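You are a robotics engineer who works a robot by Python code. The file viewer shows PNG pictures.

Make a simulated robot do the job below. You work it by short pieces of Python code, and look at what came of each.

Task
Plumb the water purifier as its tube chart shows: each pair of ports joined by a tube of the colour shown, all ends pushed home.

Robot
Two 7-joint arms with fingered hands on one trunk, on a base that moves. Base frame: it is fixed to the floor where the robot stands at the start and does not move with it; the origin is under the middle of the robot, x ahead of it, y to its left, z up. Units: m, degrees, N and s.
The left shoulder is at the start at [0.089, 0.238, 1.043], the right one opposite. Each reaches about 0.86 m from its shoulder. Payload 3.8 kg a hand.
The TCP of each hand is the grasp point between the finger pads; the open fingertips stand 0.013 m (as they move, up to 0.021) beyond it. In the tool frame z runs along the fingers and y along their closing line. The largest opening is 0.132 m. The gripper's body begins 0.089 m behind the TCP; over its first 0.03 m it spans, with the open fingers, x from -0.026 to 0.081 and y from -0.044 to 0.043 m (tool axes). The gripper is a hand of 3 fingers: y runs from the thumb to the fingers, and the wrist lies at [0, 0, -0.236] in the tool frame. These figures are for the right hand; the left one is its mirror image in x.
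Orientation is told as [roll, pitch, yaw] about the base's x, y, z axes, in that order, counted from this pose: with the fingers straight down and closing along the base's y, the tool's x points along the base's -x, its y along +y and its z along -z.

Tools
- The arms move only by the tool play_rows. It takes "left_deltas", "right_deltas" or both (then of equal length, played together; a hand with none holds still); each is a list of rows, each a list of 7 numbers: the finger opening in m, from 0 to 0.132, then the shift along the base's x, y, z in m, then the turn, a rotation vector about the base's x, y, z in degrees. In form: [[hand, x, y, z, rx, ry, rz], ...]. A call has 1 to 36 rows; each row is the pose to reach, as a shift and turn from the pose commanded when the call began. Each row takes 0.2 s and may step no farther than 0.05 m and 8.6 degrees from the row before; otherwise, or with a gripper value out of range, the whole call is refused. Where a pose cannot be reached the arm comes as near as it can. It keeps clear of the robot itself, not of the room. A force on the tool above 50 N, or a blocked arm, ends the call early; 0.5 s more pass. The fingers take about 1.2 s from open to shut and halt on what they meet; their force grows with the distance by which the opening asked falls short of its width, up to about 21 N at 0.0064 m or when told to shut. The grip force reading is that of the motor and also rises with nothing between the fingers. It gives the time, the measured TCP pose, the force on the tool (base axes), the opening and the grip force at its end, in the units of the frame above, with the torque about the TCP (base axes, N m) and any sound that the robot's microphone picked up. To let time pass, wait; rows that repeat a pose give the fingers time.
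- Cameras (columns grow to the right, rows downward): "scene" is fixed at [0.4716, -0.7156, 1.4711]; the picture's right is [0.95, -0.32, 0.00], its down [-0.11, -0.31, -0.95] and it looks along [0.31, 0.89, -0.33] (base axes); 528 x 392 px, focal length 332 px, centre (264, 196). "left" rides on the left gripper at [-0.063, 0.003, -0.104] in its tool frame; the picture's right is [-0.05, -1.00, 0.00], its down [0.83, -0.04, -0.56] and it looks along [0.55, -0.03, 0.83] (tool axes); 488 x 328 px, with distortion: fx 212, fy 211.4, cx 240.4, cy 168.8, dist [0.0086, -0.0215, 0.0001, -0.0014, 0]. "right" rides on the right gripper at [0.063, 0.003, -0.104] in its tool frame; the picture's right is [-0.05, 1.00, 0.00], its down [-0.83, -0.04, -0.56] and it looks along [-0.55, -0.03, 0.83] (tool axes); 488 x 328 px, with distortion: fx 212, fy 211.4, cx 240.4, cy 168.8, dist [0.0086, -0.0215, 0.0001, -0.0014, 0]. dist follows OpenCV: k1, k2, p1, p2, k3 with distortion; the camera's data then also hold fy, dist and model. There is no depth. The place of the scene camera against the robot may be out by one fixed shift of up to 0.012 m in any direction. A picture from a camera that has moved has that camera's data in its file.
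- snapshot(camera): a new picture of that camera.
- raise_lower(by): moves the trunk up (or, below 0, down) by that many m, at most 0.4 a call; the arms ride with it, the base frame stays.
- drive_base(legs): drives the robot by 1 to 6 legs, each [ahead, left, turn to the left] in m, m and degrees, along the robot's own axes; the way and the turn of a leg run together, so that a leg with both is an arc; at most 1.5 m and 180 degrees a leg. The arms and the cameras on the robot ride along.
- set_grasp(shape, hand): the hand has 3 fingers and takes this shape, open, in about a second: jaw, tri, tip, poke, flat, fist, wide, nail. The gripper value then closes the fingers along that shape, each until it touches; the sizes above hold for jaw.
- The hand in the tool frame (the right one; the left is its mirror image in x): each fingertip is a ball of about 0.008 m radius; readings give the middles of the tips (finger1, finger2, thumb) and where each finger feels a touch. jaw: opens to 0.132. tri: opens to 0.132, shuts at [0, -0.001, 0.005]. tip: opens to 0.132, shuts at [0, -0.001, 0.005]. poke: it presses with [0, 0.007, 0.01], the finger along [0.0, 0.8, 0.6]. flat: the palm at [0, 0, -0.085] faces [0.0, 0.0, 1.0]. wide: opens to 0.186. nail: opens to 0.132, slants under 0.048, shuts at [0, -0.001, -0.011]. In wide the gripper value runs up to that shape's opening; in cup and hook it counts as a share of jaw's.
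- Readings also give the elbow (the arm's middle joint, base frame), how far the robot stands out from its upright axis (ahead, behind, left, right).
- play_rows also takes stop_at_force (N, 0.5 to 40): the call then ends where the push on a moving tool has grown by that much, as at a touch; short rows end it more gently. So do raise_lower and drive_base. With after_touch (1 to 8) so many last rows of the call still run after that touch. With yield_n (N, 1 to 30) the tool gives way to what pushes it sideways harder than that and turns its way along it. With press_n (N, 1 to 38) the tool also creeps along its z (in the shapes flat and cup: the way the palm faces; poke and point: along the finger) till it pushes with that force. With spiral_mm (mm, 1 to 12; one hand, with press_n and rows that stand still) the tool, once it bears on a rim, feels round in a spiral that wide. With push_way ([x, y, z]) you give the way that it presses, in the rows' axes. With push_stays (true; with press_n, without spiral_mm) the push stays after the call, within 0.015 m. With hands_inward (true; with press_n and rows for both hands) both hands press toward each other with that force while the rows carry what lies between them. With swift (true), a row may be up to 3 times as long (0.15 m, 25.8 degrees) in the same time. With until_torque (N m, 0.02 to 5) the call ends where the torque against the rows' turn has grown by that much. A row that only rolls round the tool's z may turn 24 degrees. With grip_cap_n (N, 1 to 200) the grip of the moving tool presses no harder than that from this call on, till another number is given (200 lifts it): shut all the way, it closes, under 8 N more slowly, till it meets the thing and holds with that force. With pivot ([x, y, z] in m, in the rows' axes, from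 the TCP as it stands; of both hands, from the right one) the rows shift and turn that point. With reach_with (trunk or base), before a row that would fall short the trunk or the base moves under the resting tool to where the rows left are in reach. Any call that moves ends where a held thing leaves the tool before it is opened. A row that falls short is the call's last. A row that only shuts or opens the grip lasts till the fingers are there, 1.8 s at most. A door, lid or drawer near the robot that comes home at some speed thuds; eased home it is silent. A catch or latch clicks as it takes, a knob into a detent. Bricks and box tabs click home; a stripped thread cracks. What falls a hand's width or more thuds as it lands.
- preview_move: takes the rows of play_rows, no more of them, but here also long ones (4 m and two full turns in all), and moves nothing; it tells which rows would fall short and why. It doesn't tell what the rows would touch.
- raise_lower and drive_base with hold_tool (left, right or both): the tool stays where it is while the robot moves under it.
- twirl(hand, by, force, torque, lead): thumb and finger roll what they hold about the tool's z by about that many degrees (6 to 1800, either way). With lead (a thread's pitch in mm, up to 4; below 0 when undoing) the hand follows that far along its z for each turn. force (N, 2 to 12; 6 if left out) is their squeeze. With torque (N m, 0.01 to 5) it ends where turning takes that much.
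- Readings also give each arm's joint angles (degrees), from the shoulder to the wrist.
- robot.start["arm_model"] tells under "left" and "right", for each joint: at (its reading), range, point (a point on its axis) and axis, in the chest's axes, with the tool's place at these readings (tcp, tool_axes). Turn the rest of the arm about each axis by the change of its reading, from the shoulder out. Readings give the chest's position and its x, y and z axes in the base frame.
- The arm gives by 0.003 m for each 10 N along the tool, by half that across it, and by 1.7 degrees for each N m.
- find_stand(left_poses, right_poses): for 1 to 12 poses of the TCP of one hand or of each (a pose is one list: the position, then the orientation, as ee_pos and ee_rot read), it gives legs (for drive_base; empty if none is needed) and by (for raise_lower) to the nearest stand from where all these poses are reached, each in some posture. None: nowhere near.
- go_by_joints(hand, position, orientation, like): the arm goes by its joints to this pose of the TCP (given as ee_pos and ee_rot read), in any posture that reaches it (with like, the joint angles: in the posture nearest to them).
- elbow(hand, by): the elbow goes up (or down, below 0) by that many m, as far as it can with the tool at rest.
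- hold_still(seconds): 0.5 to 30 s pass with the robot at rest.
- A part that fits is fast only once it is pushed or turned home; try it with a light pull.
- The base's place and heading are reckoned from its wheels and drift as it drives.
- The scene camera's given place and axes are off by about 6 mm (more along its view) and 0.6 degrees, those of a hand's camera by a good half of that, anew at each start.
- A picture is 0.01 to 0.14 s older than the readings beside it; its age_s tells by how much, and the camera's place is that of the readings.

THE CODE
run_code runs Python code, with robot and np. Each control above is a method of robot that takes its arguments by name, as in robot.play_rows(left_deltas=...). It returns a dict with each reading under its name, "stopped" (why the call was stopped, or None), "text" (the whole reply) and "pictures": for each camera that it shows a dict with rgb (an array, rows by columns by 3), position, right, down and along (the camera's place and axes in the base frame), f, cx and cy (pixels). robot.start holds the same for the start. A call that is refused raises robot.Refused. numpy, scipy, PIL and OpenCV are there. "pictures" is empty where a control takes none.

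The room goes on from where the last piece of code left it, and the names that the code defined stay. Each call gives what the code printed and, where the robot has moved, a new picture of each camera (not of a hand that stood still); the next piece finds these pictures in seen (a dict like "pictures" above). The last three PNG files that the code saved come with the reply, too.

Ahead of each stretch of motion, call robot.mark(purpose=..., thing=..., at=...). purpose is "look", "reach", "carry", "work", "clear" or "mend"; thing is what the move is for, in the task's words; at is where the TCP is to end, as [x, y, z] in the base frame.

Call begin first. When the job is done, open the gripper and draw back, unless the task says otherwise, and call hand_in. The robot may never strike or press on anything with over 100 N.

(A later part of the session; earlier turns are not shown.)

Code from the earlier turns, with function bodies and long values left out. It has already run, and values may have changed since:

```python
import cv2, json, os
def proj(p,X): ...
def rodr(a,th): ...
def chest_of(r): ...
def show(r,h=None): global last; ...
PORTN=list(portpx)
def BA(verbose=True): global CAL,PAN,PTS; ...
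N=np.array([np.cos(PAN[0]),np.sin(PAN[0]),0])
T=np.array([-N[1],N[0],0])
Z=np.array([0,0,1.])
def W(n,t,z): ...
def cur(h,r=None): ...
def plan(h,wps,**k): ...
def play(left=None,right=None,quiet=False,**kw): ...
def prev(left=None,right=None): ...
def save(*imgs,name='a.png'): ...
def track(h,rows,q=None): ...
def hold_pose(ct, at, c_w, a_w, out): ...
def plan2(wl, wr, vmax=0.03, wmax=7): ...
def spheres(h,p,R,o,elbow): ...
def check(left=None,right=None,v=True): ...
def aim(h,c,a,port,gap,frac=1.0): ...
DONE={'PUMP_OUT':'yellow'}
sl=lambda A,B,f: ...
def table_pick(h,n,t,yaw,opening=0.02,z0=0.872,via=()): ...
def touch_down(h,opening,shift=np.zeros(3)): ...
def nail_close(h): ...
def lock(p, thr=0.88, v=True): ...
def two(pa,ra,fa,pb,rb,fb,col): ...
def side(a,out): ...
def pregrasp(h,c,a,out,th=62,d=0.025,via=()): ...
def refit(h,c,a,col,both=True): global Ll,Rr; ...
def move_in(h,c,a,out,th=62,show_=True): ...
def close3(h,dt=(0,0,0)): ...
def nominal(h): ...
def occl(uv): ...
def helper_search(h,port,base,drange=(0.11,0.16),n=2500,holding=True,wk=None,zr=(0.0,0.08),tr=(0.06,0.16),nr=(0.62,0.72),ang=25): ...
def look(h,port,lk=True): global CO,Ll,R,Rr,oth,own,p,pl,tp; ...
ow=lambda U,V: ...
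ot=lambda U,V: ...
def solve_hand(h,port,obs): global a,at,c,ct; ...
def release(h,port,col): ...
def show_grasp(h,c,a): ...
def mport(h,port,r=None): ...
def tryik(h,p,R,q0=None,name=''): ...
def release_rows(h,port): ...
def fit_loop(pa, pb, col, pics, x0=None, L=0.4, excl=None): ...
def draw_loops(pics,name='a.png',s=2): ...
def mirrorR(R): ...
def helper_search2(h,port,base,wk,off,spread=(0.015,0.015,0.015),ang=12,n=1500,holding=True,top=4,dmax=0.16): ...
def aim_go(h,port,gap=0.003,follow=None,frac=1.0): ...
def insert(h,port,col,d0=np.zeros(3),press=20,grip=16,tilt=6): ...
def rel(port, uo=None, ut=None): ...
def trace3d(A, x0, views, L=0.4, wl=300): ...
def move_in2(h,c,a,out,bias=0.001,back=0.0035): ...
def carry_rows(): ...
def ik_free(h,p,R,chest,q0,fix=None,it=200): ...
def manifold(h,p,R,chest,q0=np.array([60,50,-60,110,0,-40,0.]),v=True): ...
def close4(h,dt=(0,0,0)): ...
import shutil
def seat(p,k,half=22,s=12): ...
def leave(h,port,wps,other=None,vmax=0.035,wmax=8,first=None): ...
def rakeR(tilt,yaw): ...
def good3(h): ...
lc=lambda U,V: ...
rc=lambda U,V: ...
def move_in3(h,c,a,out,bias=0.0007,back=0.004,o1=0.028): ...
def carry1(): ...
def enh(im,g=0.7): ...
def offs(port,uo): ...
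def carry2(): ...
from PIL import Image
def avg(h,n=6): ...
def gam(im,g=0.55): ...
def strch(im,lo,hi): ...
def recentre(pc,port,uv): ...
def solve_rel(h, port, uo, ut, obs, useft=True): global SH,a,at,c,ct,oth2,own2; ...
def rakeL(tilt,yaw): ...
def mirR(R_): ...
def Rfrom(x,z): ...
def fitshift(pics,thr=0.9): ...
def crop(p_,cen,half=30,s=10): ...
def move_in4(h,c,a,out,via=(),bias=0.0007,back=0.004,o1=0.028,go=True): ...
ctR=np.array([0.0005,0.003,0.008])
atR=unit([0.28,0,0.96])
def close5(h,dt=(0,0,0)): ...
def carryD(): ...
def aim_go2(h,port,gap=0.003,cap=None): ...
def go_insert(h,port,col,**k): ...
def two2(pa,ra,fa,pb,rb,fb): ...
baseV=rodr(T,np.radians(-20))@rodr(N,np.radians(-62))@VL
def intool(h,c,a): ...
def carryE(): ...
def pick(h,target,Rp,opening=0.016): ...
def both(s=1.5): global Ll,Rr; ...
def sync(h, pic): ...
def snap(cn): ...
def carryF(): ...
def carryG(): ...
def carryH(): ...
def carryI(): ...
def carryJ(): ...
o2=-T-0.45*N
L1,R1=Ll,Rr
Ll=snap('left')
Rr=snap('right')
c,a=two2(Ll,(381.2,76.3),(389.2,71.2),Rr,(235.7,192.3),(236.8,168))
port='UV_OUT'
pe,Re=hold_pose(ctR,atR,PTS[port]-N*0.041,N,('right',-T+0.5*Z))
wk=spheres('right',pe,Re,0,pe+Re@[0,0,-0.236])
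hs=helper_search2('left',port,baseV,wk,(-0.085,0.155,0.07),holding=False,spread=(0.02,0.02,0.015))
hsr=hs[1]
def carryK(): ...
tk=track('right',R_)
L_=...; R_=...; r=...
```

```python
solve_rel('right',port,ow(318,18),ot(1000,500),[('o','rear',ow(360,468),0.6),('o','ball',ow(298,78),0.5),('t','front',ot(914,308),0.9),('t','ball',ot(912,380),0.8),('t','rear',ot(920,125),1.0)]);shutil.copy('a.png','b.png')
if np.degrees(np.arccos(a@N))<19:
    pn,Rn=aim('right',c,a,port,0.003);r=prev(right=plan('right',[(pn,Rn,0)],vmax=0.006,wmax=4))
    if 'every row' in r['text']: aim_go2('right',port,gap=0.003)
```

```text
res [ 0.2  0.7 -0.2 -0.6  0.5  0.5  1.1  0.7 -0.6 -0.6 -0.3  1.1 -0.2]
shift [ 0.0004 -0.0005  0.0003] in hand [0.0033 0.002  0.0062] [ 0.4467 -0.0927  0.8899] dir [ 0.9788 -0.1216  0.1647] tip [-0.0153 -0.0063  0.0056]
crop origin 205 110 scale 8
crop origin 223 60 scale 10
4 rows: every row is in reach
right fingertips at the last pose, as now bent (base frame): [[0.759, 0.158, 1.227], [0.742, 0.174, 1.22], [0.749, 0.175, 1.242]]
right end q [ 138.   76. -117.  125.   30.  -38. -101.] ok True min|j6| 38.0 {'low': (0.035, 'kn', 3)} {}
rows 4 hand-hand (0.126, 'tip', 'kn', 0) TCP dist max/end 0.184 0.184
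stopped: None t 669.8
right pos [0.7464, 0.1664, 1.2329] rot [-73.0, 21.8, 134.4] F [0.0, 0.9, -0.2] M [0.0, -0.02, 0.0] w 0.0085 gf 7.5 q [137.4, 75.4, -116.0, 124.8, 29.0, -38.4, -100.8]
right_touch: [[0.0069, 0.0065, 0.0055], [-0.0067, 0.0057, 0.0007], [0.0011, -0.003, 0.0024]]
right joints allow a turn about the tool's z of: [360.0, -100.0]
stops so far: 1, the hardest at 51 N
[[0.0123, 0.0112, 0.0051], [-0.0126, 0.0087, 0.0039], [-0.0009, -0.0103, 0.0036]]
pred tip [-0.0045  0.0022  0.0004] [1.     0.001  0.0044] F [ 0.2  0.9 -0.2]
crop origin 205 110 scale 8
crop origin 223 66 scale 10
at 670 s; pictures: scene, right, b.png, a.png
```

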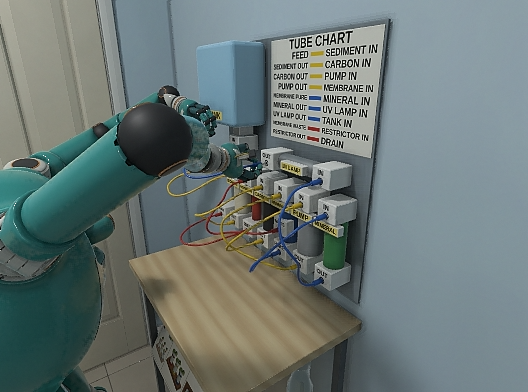

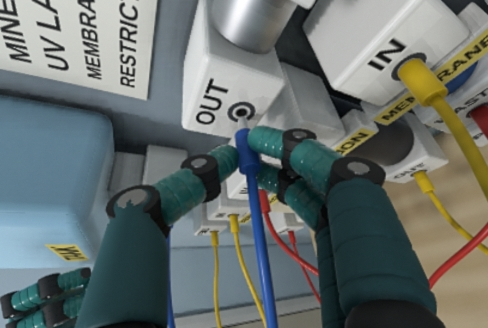

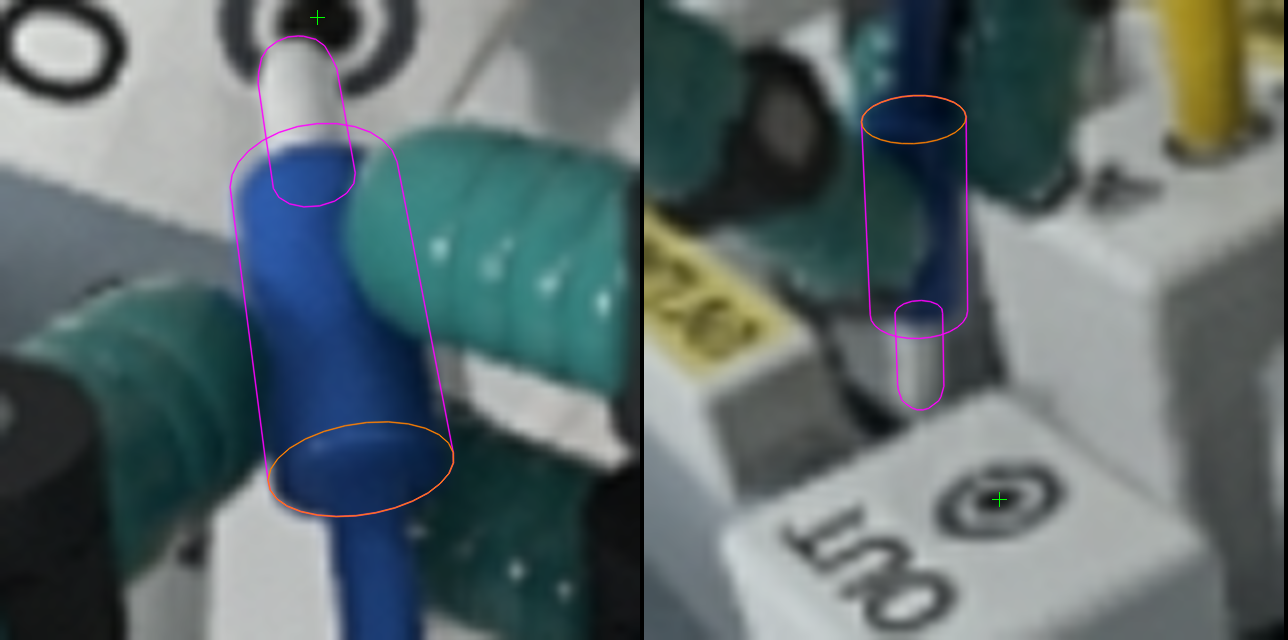

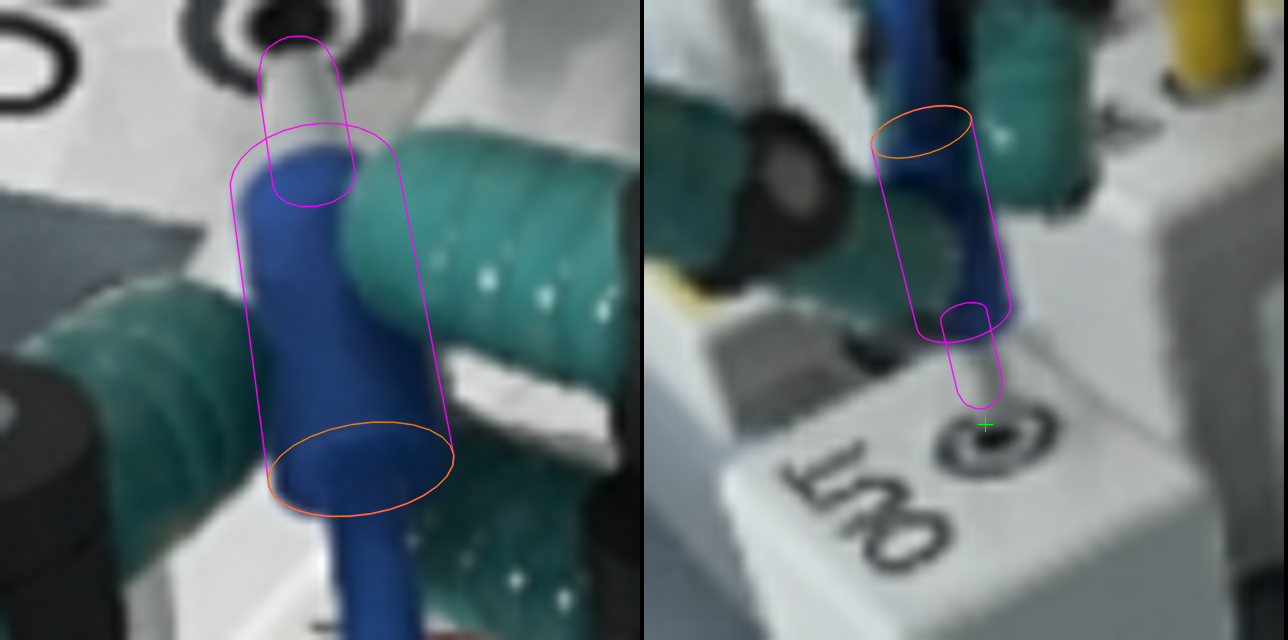

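```python
solve_rel('right',port,ow(291,14),ot(996,438),[('o','rear',ow(362,470),0.6),('o','ball',ow(301,85),0.5),('t','front',ot(968,330),0.8),('t','ball',ot(985,395),0.8),('t','rear',ot(925,140),1.2)]);shutil.copy('a.png','b.png')
go_insert('right',port,'blue',press=20,grip=16,tilt=7)
```

```text
res [ 0.1  0.4 -0.2 -0.2  0.5 -0.3  0.7  0.2 -0.   0.5 -0.5  1.3 -0.1]
shift [ 0.0013 -0.0017 -0.0003] in hand [0.0035 0.0021 0.0055] [ 0.4169 -0.0897  0.9045] dir [ 0.9995  0.0292 -0.0134] tip [-0.0037  0.0008 -0.0003]
crop origin 205 110 scale 8
crop origin 223 66 scale 10
d0 [ 0.     -0.0008  0.0003]
stopped: stopped in row 5 (right hand): the force on the tool changed by as much as was asked; the commanded pose now lies on the row's line, as far along as the tool got t 671.7
right pos [0.7579, 0.1699, 1.2356] rot [-73.1, 21.9, 134.3] F [0.2, 0.3, 0.1] M [0.05, -0.03, -0.03] w 0.0067 gf 9.9 q [136.6, 74.3, -115.9, 122.3, 29.0, -37.0, -101.2]
right_touch: [[0.0077, 0.0079, 0.0067], [-0.0065, 0.0066, 0.0007], [-0.0001, -0.0035, 0.004]]
right joints allow a turn about the tool's z of: [360.0, -110.0]
stops so far: 1, the hardest at 51 N
stopped in row 5 (right hand): the force on the tool changed by as much as was asked; the commanded pose now lies on the row's line, as far along as the tool got
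depth [0.008  0.0018 0.0024] [[0.0116, 0.0104, 0.0035], [-0.0126, 0.0087, 0.0039], [-0.0009, -0.0103, 0.0036]]
F [0.3 0.2 0.1] Mport [ 0.039 -0.038 -0.038]
stopped: None t 673.8
right pos [0.7682, 0.1746, 1.2337] rot [-76.7, 23.4, 127.9] F [-18.5, -5.9, -0.2] M [-0.04, 0.14, -0.17] w 0.0075 gf 15.8 q [133.3, 70.6, -113.4, 122.2, 23.8, -46.5, -96.1]
left_mean force: [-0.06, 0.09, 0.1]
right_mean force: [-17.06, -6.33, -0.87]
right_touch: [[0.0098, 0.0091, 0.0099], [-0.0071, 0.0065, 0.0012], [-0.0001, -0.0017, 0.0025]]
right joints allow a turn about the tool's z of: [360.0, -110.0]
heard: snap
stops so far: 1, the hardest at 51 N
depth [0.0191 0.0006 0.0026] [[0.0118, 0.0123, 0.0039], [-0.0121, 0.0092, 0.0032], [0.0005, -0.0077, 0.0011]]
F [-19.4  -0.6  -0.2] Mport [ 0.001  0.087 -0.07 ]
stopped: None t 675.1
right pos [0.7653, 0.1731, 1.2341] rot [-77.2, 23.7, 127.5] F [5.3, 1.9, 0.5] M [0.01, -0.03, -0.02] w 0.0052 gf 12.6 q [133.4, 71.3, -113.1, 123.7, 23.2, -48.0, -95.9]
left_mean force: [-0.11, -0.03, -0.08]
right_mean force: [-0.44, 0.85, 0.81]
right_touch: [[0.0062, 0.0087, 0.0075], [-0.0054, 0.0065, 0.0024], [-0.0001, -0.0028, 0.0029]]
right joints allow a turn about the tool's z of: [360.0, -110.0]
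stops so far: 1, the hardest at 51 N
pulled: depth [ 0.0159 -0.0002  0.0034] F [5.6 0.4 0.5]
True
pred tip [ 0.0145 -0.0031  0.0025] [ 0.9961 -0.0653  0.06  ] F [5.6 0.4 0.5]
crop origin 205 110 scale 8
crop origin 223 77 scale 10
at 675 s; pictures: scene, right, b.png, a.png
```

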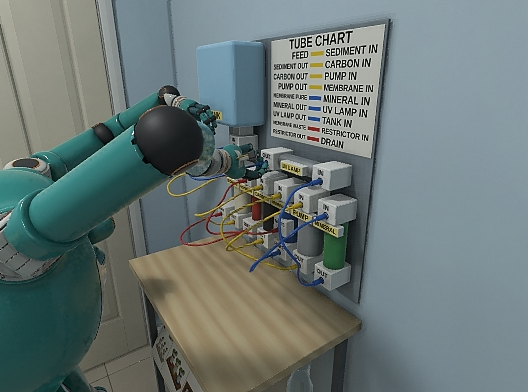

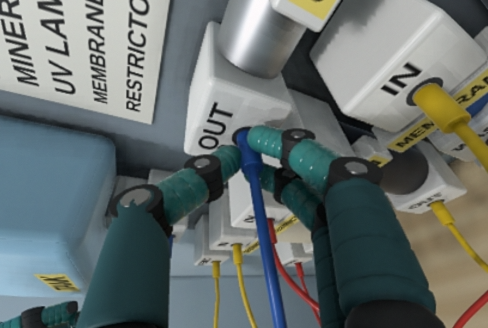

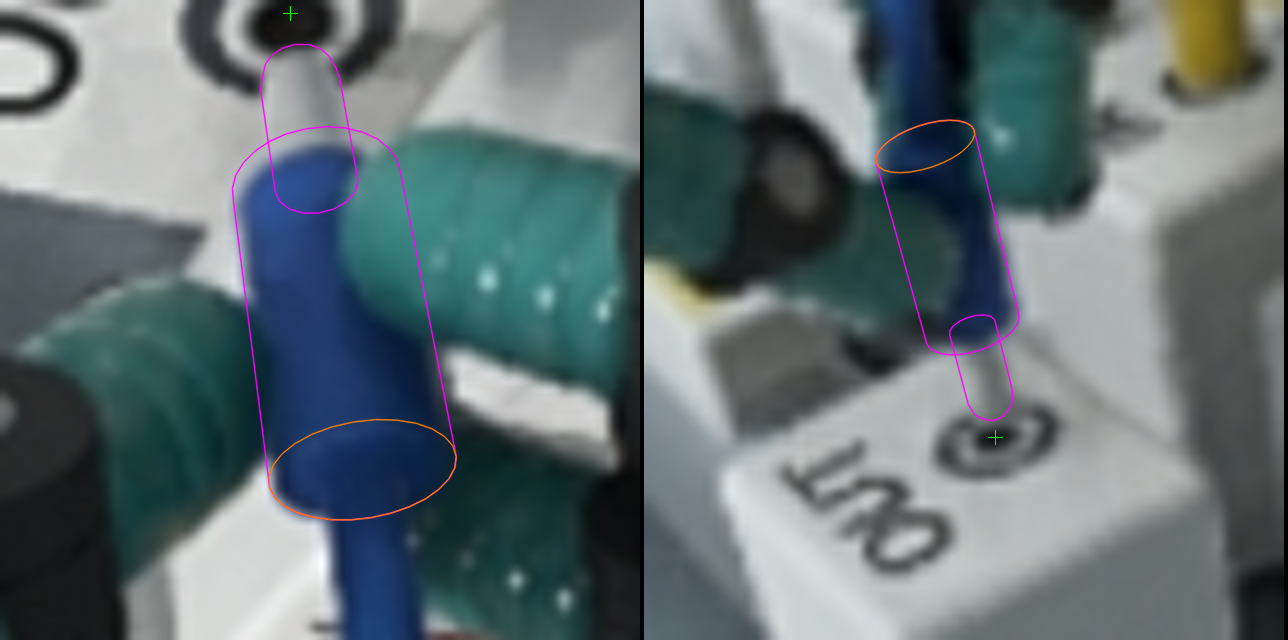

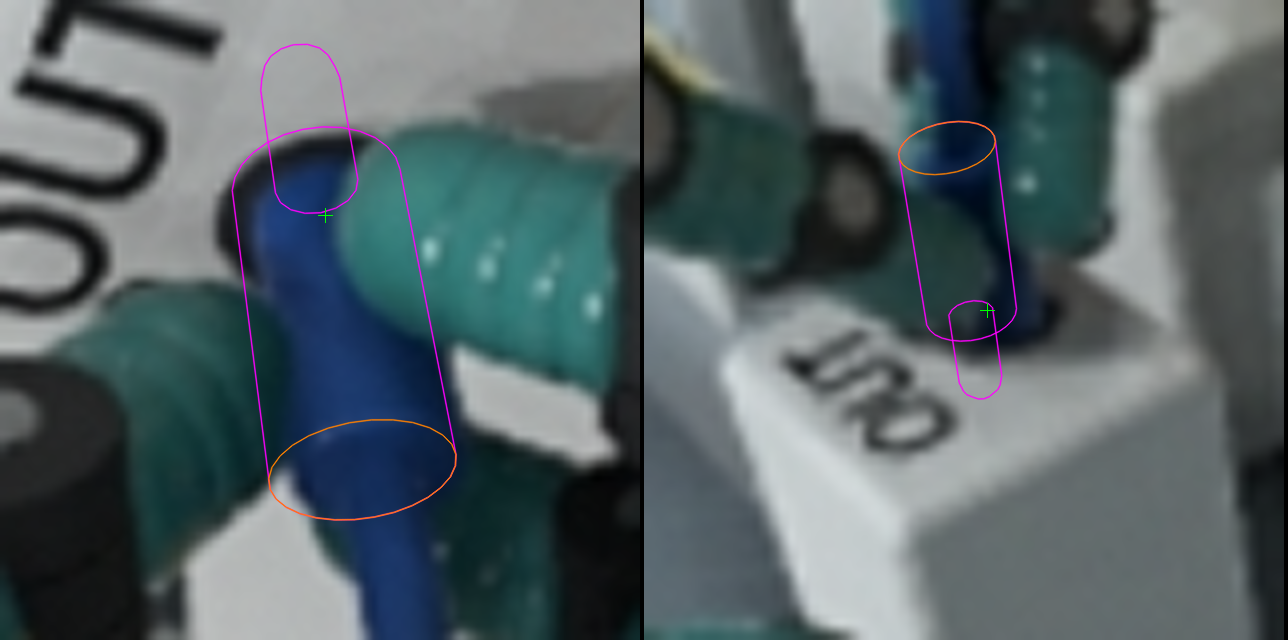

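```python
pL,RL=cur('left');pR,RR=cur('right');ch=chest_of(last)
Rr_=Rfrom((0.2,-0.97,0.1),(0.78,0.12,-0.6));Rl_=rodr(T,np.radians(15))@RL
wr=[(W(0.70,-0.11,1.27),sl(RR,Rr_,0.2),0.035),(W(0.62,-0.24,1.28),sl(RR,Rr_,0.7),0.08),(W(0.55,-0.36,1.26),Rr_,0.132)]
wl=[(pL+W(-0.015,0.012,0.005),RL,0.0),(W(0.66,0.18,1.325),sl(RL,Rl_,0.25),0.02),(W(0.585,0.26,1.30),sl(RL,Rl_,0.7),0.07),(W(0.52,0.32,1.27),Rl_,0.132)]
rows=leave('right',port,wr,wl,vmax=0.035);check(**rows);r=prev(**rows)
tk=track('right',rows['right']);print([(t[1],round(t[0][3]),round(t[0][5])) for t in tk][::2]);tl=track('left',rows['left']);print([(t[1],round(t[0][4]),t[2].round(2).tolist()) for t in tl][::3])
if 'every row' in r['text'] and all(t[1] for t in tk+tl):
    robot.mark(purpose='clear',thing='water purifier',at=wr[-1][0].tolist());r=play(**rows)
```

```text
sleeve in tool [0.0017 0.0024 0.0054]
left end q [ 15.  92.  31. 111. 154. -75. -51.] ok True min|j6| 54.0 {'tank': (0.029, 'kn', 1)} {}
right end q [ 167.  137. -106.  127.   97.  -88. -169.] ok True min|j6| 47.0 {'low': (0.018, 'kn', 0)} {'low': (0.005, 'tip', 0)}
rows 15 hand-hand (0.126, 'tip', 'kn', 1) TCP dist max/end 0.681 0.681
15 rows: every row is in reach
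left fingertips at the last pose, as now bent (base frame): [[0.398, 0.454, 1.275], [0.42, 0.463, 1.278], [0.408, 0.463, 1.269]]
right fingertips at the last pose, as now bent (base frame): [[0.629, -0.207, 1.25], [0.618, -0.185, 1.251], [0.631, -0.19, 1.265]]
[(True, 124, -48), (True, 127, -48), (True, 134, -47), (True, 138, -49), (True, 137, -57), (True, 134, -69), (True, 131, -80), (True, 127, -88)]
[(True, 131, [0.47, 0.51, 1.27]), (True, 134, [0.45, 0.54, 1.27]), (True, 144, [0.39, 0.58, 1.27]), (True, 157, [0.32, 0.61, 1.27]), (True, 160, [0.27, 0.63, 1.25])]
stopped: None t 679.0
left pos [0.4138, 0.45, 1.2698] rot [64.9, 7.0, -159.1] F [0.3, -0.6, -0.7] M [0.01, 0.0, -0.01] w 0.1283 gf 0.1 q [15.3, 92.4, 29.3, 110.8, 153.6, -74.7, -51.2]
right pos [0.6256, -0.1947, 1.2587] rot [-52.4, 4.9, 118.5] F [0.0, -0.3, -0.1] M [0.0, 0.01, 0.0] w 0.1306 gf 0.0 q [148.9, 135.3, -94.7, 127.2, 101.5, -79.0, -169.3]
left joints allow a turn about the tool's z of: [160.0, -230.0]
right joints allow a turn about the tool's z of: [340.0, 0.0]
stops so far: 1, the hardest at 51 N
at 679 s; pictures: scene, right, left
```

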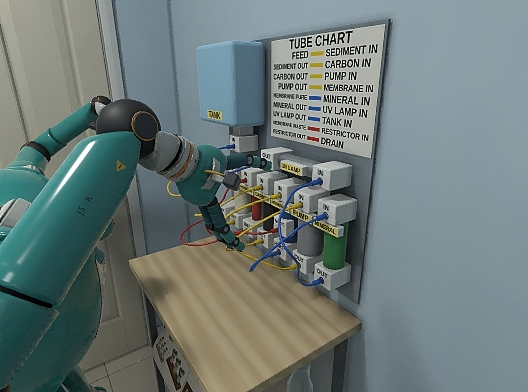

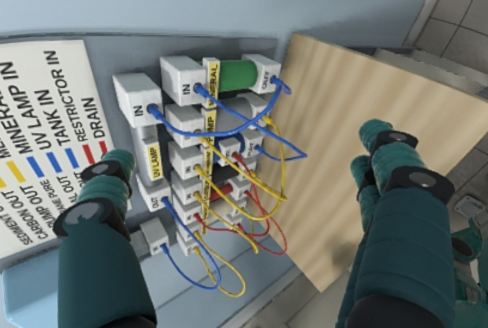

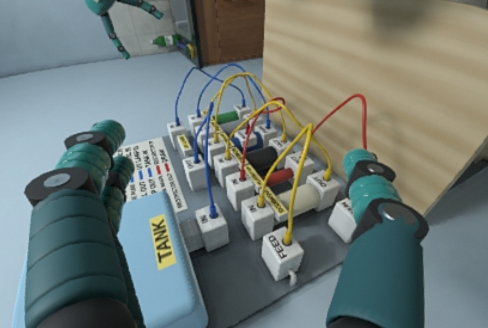

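```python
Ll=snap('left');Rr=snap('right');S=snap('scene')
Image.fromarray(np.rot90(enh(Rr['rgb'],0.8)[30:310,90:330],-1)).resize((1120,960),Image.BICUBIC).save('a.png')
Image.fromarray(enh(S['rgb'],0.85)[10:310,160:400]).resize((960,1200),Image.BICUBIC).save('b.png')
tiles=[]
for k in PORTN:
    row=[]
    for p_ in (Rr,Ll):
        u=proj(p_,PTS[k]-N*0.008)[0];x0,y0=int(u[0])-10,int(u[1])-10
        im=cv2.copyMakeBorder(p_['rgb'],100,100,100,100,cv2.BORDER_CONSTANT)[y0+100:y0+120,x0+100:x0+120];row.append(cv2.resize(enh(im,0.8),(160,160),interpolation=cv2.INTER_CUBIC))
    t_=np.ascontiguousarray(np.hstack(row));cv2.putText(t_,k+' '+DONE.get(k,'?'),(3,14),0,0.5,(255,0,255),1);tiles.append(np.pad(t_,((0,4),(0,8),(0,0))))
while len(tiles)%4: tiles.append(tiles[0]*0)
Image.fromarray(np.vstack([np.hstack(tiles[i:i+4]) for i in range(0,len(tiles),4)])).save('c.png');print(len(DONE),DONE)
```

```text
18 {'PUMP_OUT': 'yellow', 'MEM_IN': 'yellow', 'RES_IN': 'red', 'MEM_WASTE': 'red', 'MIN_IN': 'blue', 'MEM_PURE': 'blue', 'PUMP_IN': 'yellow', 'CAR_OUT': 'yellow', 'MIN_OUT': 'blue', 'UV_IN': 'blue', 'DRAIN': 'red', 'RES_OUT': 'red', 'SED_OUT': 'yellow', 'CAR_IN': 'yellow', 'FEED': 'yellow', 'SED_IN': 'yellow', 'TANK_IN': 'blue', 'UV_OUT': 'blue'}
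at 679 s; pictures: a.png, b.png, c.png
```

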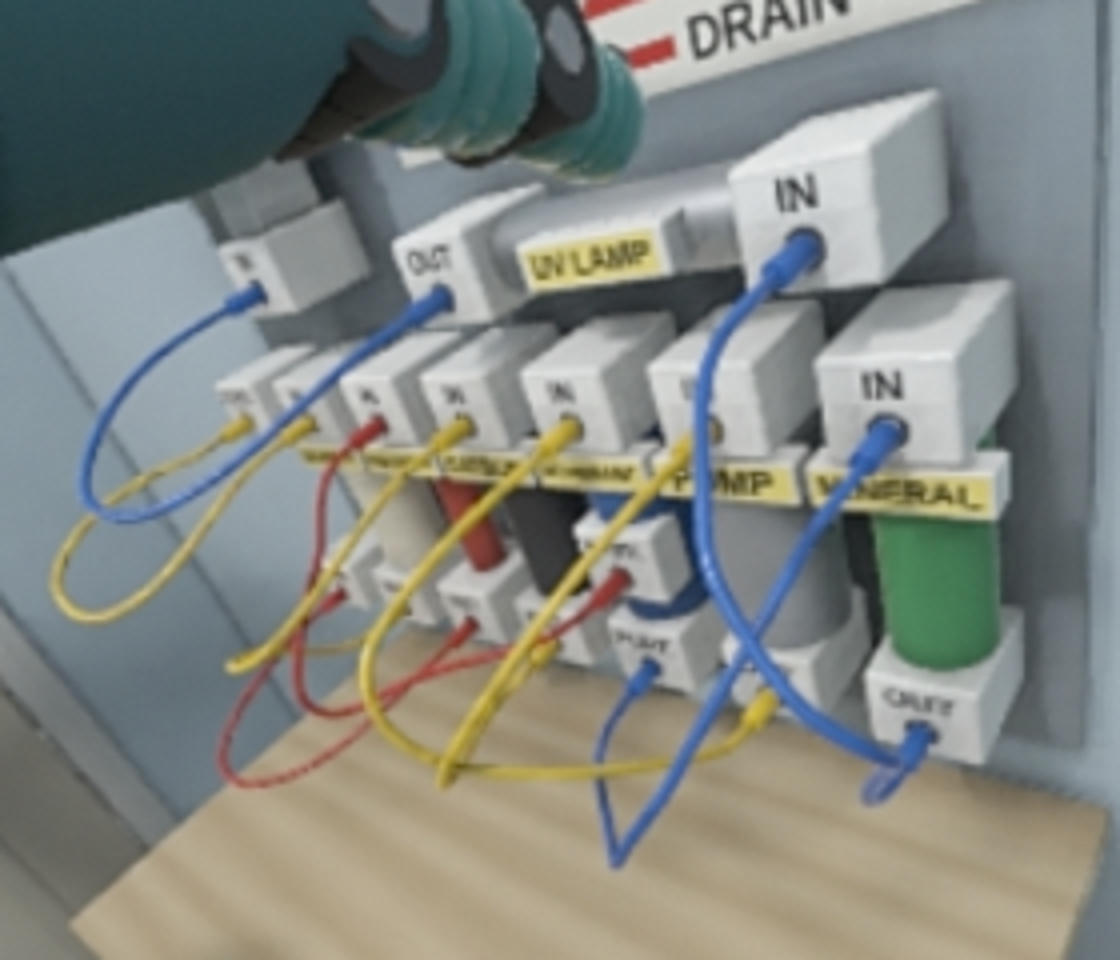

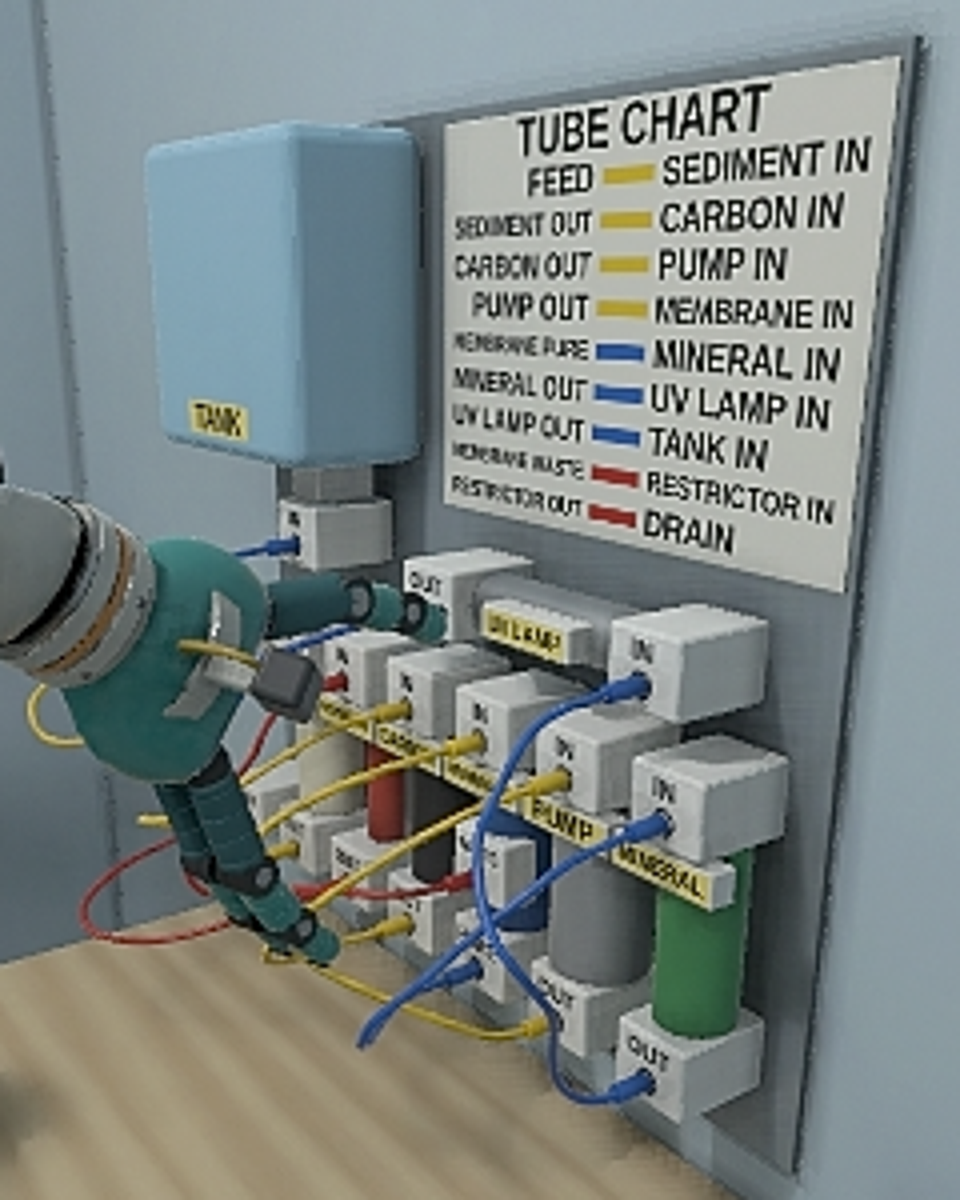

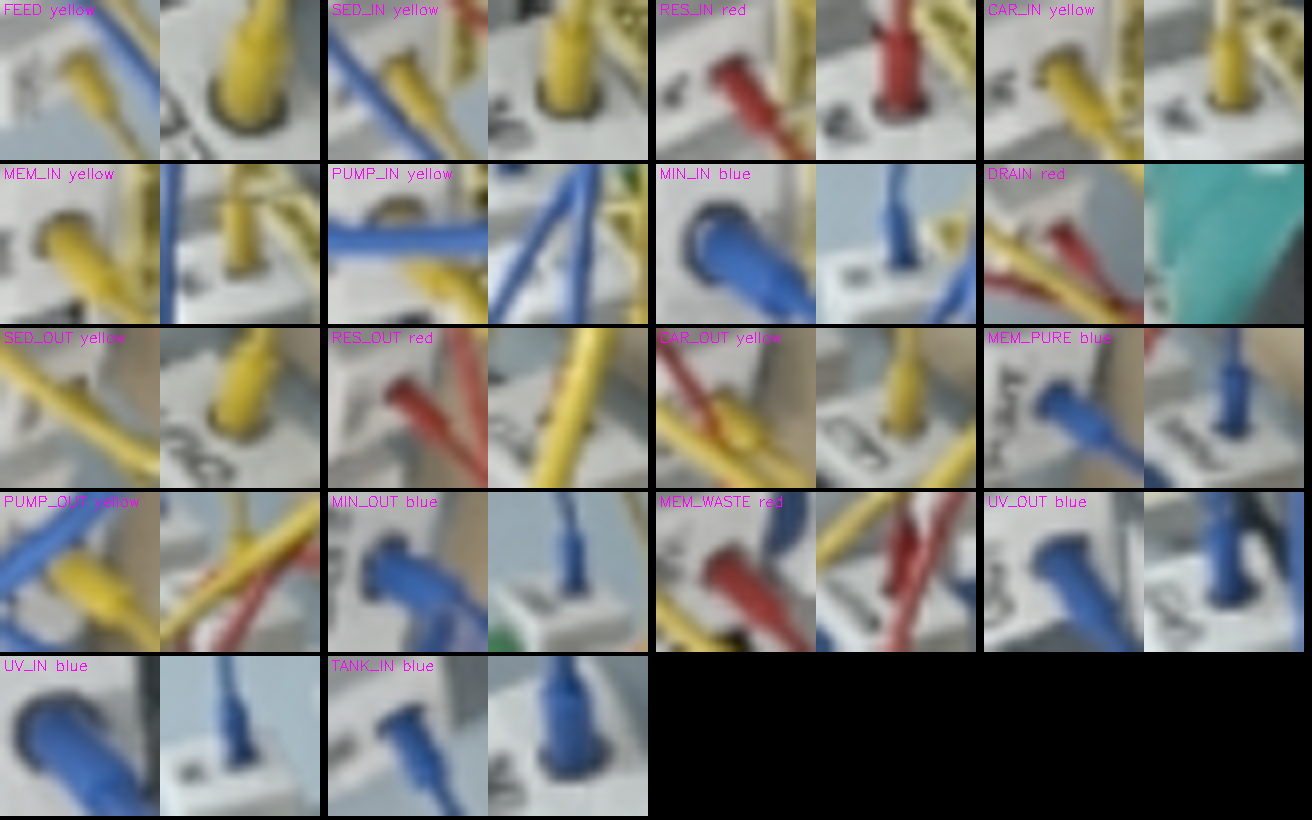

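Request:
hand_in()

```text
Handed in.
```

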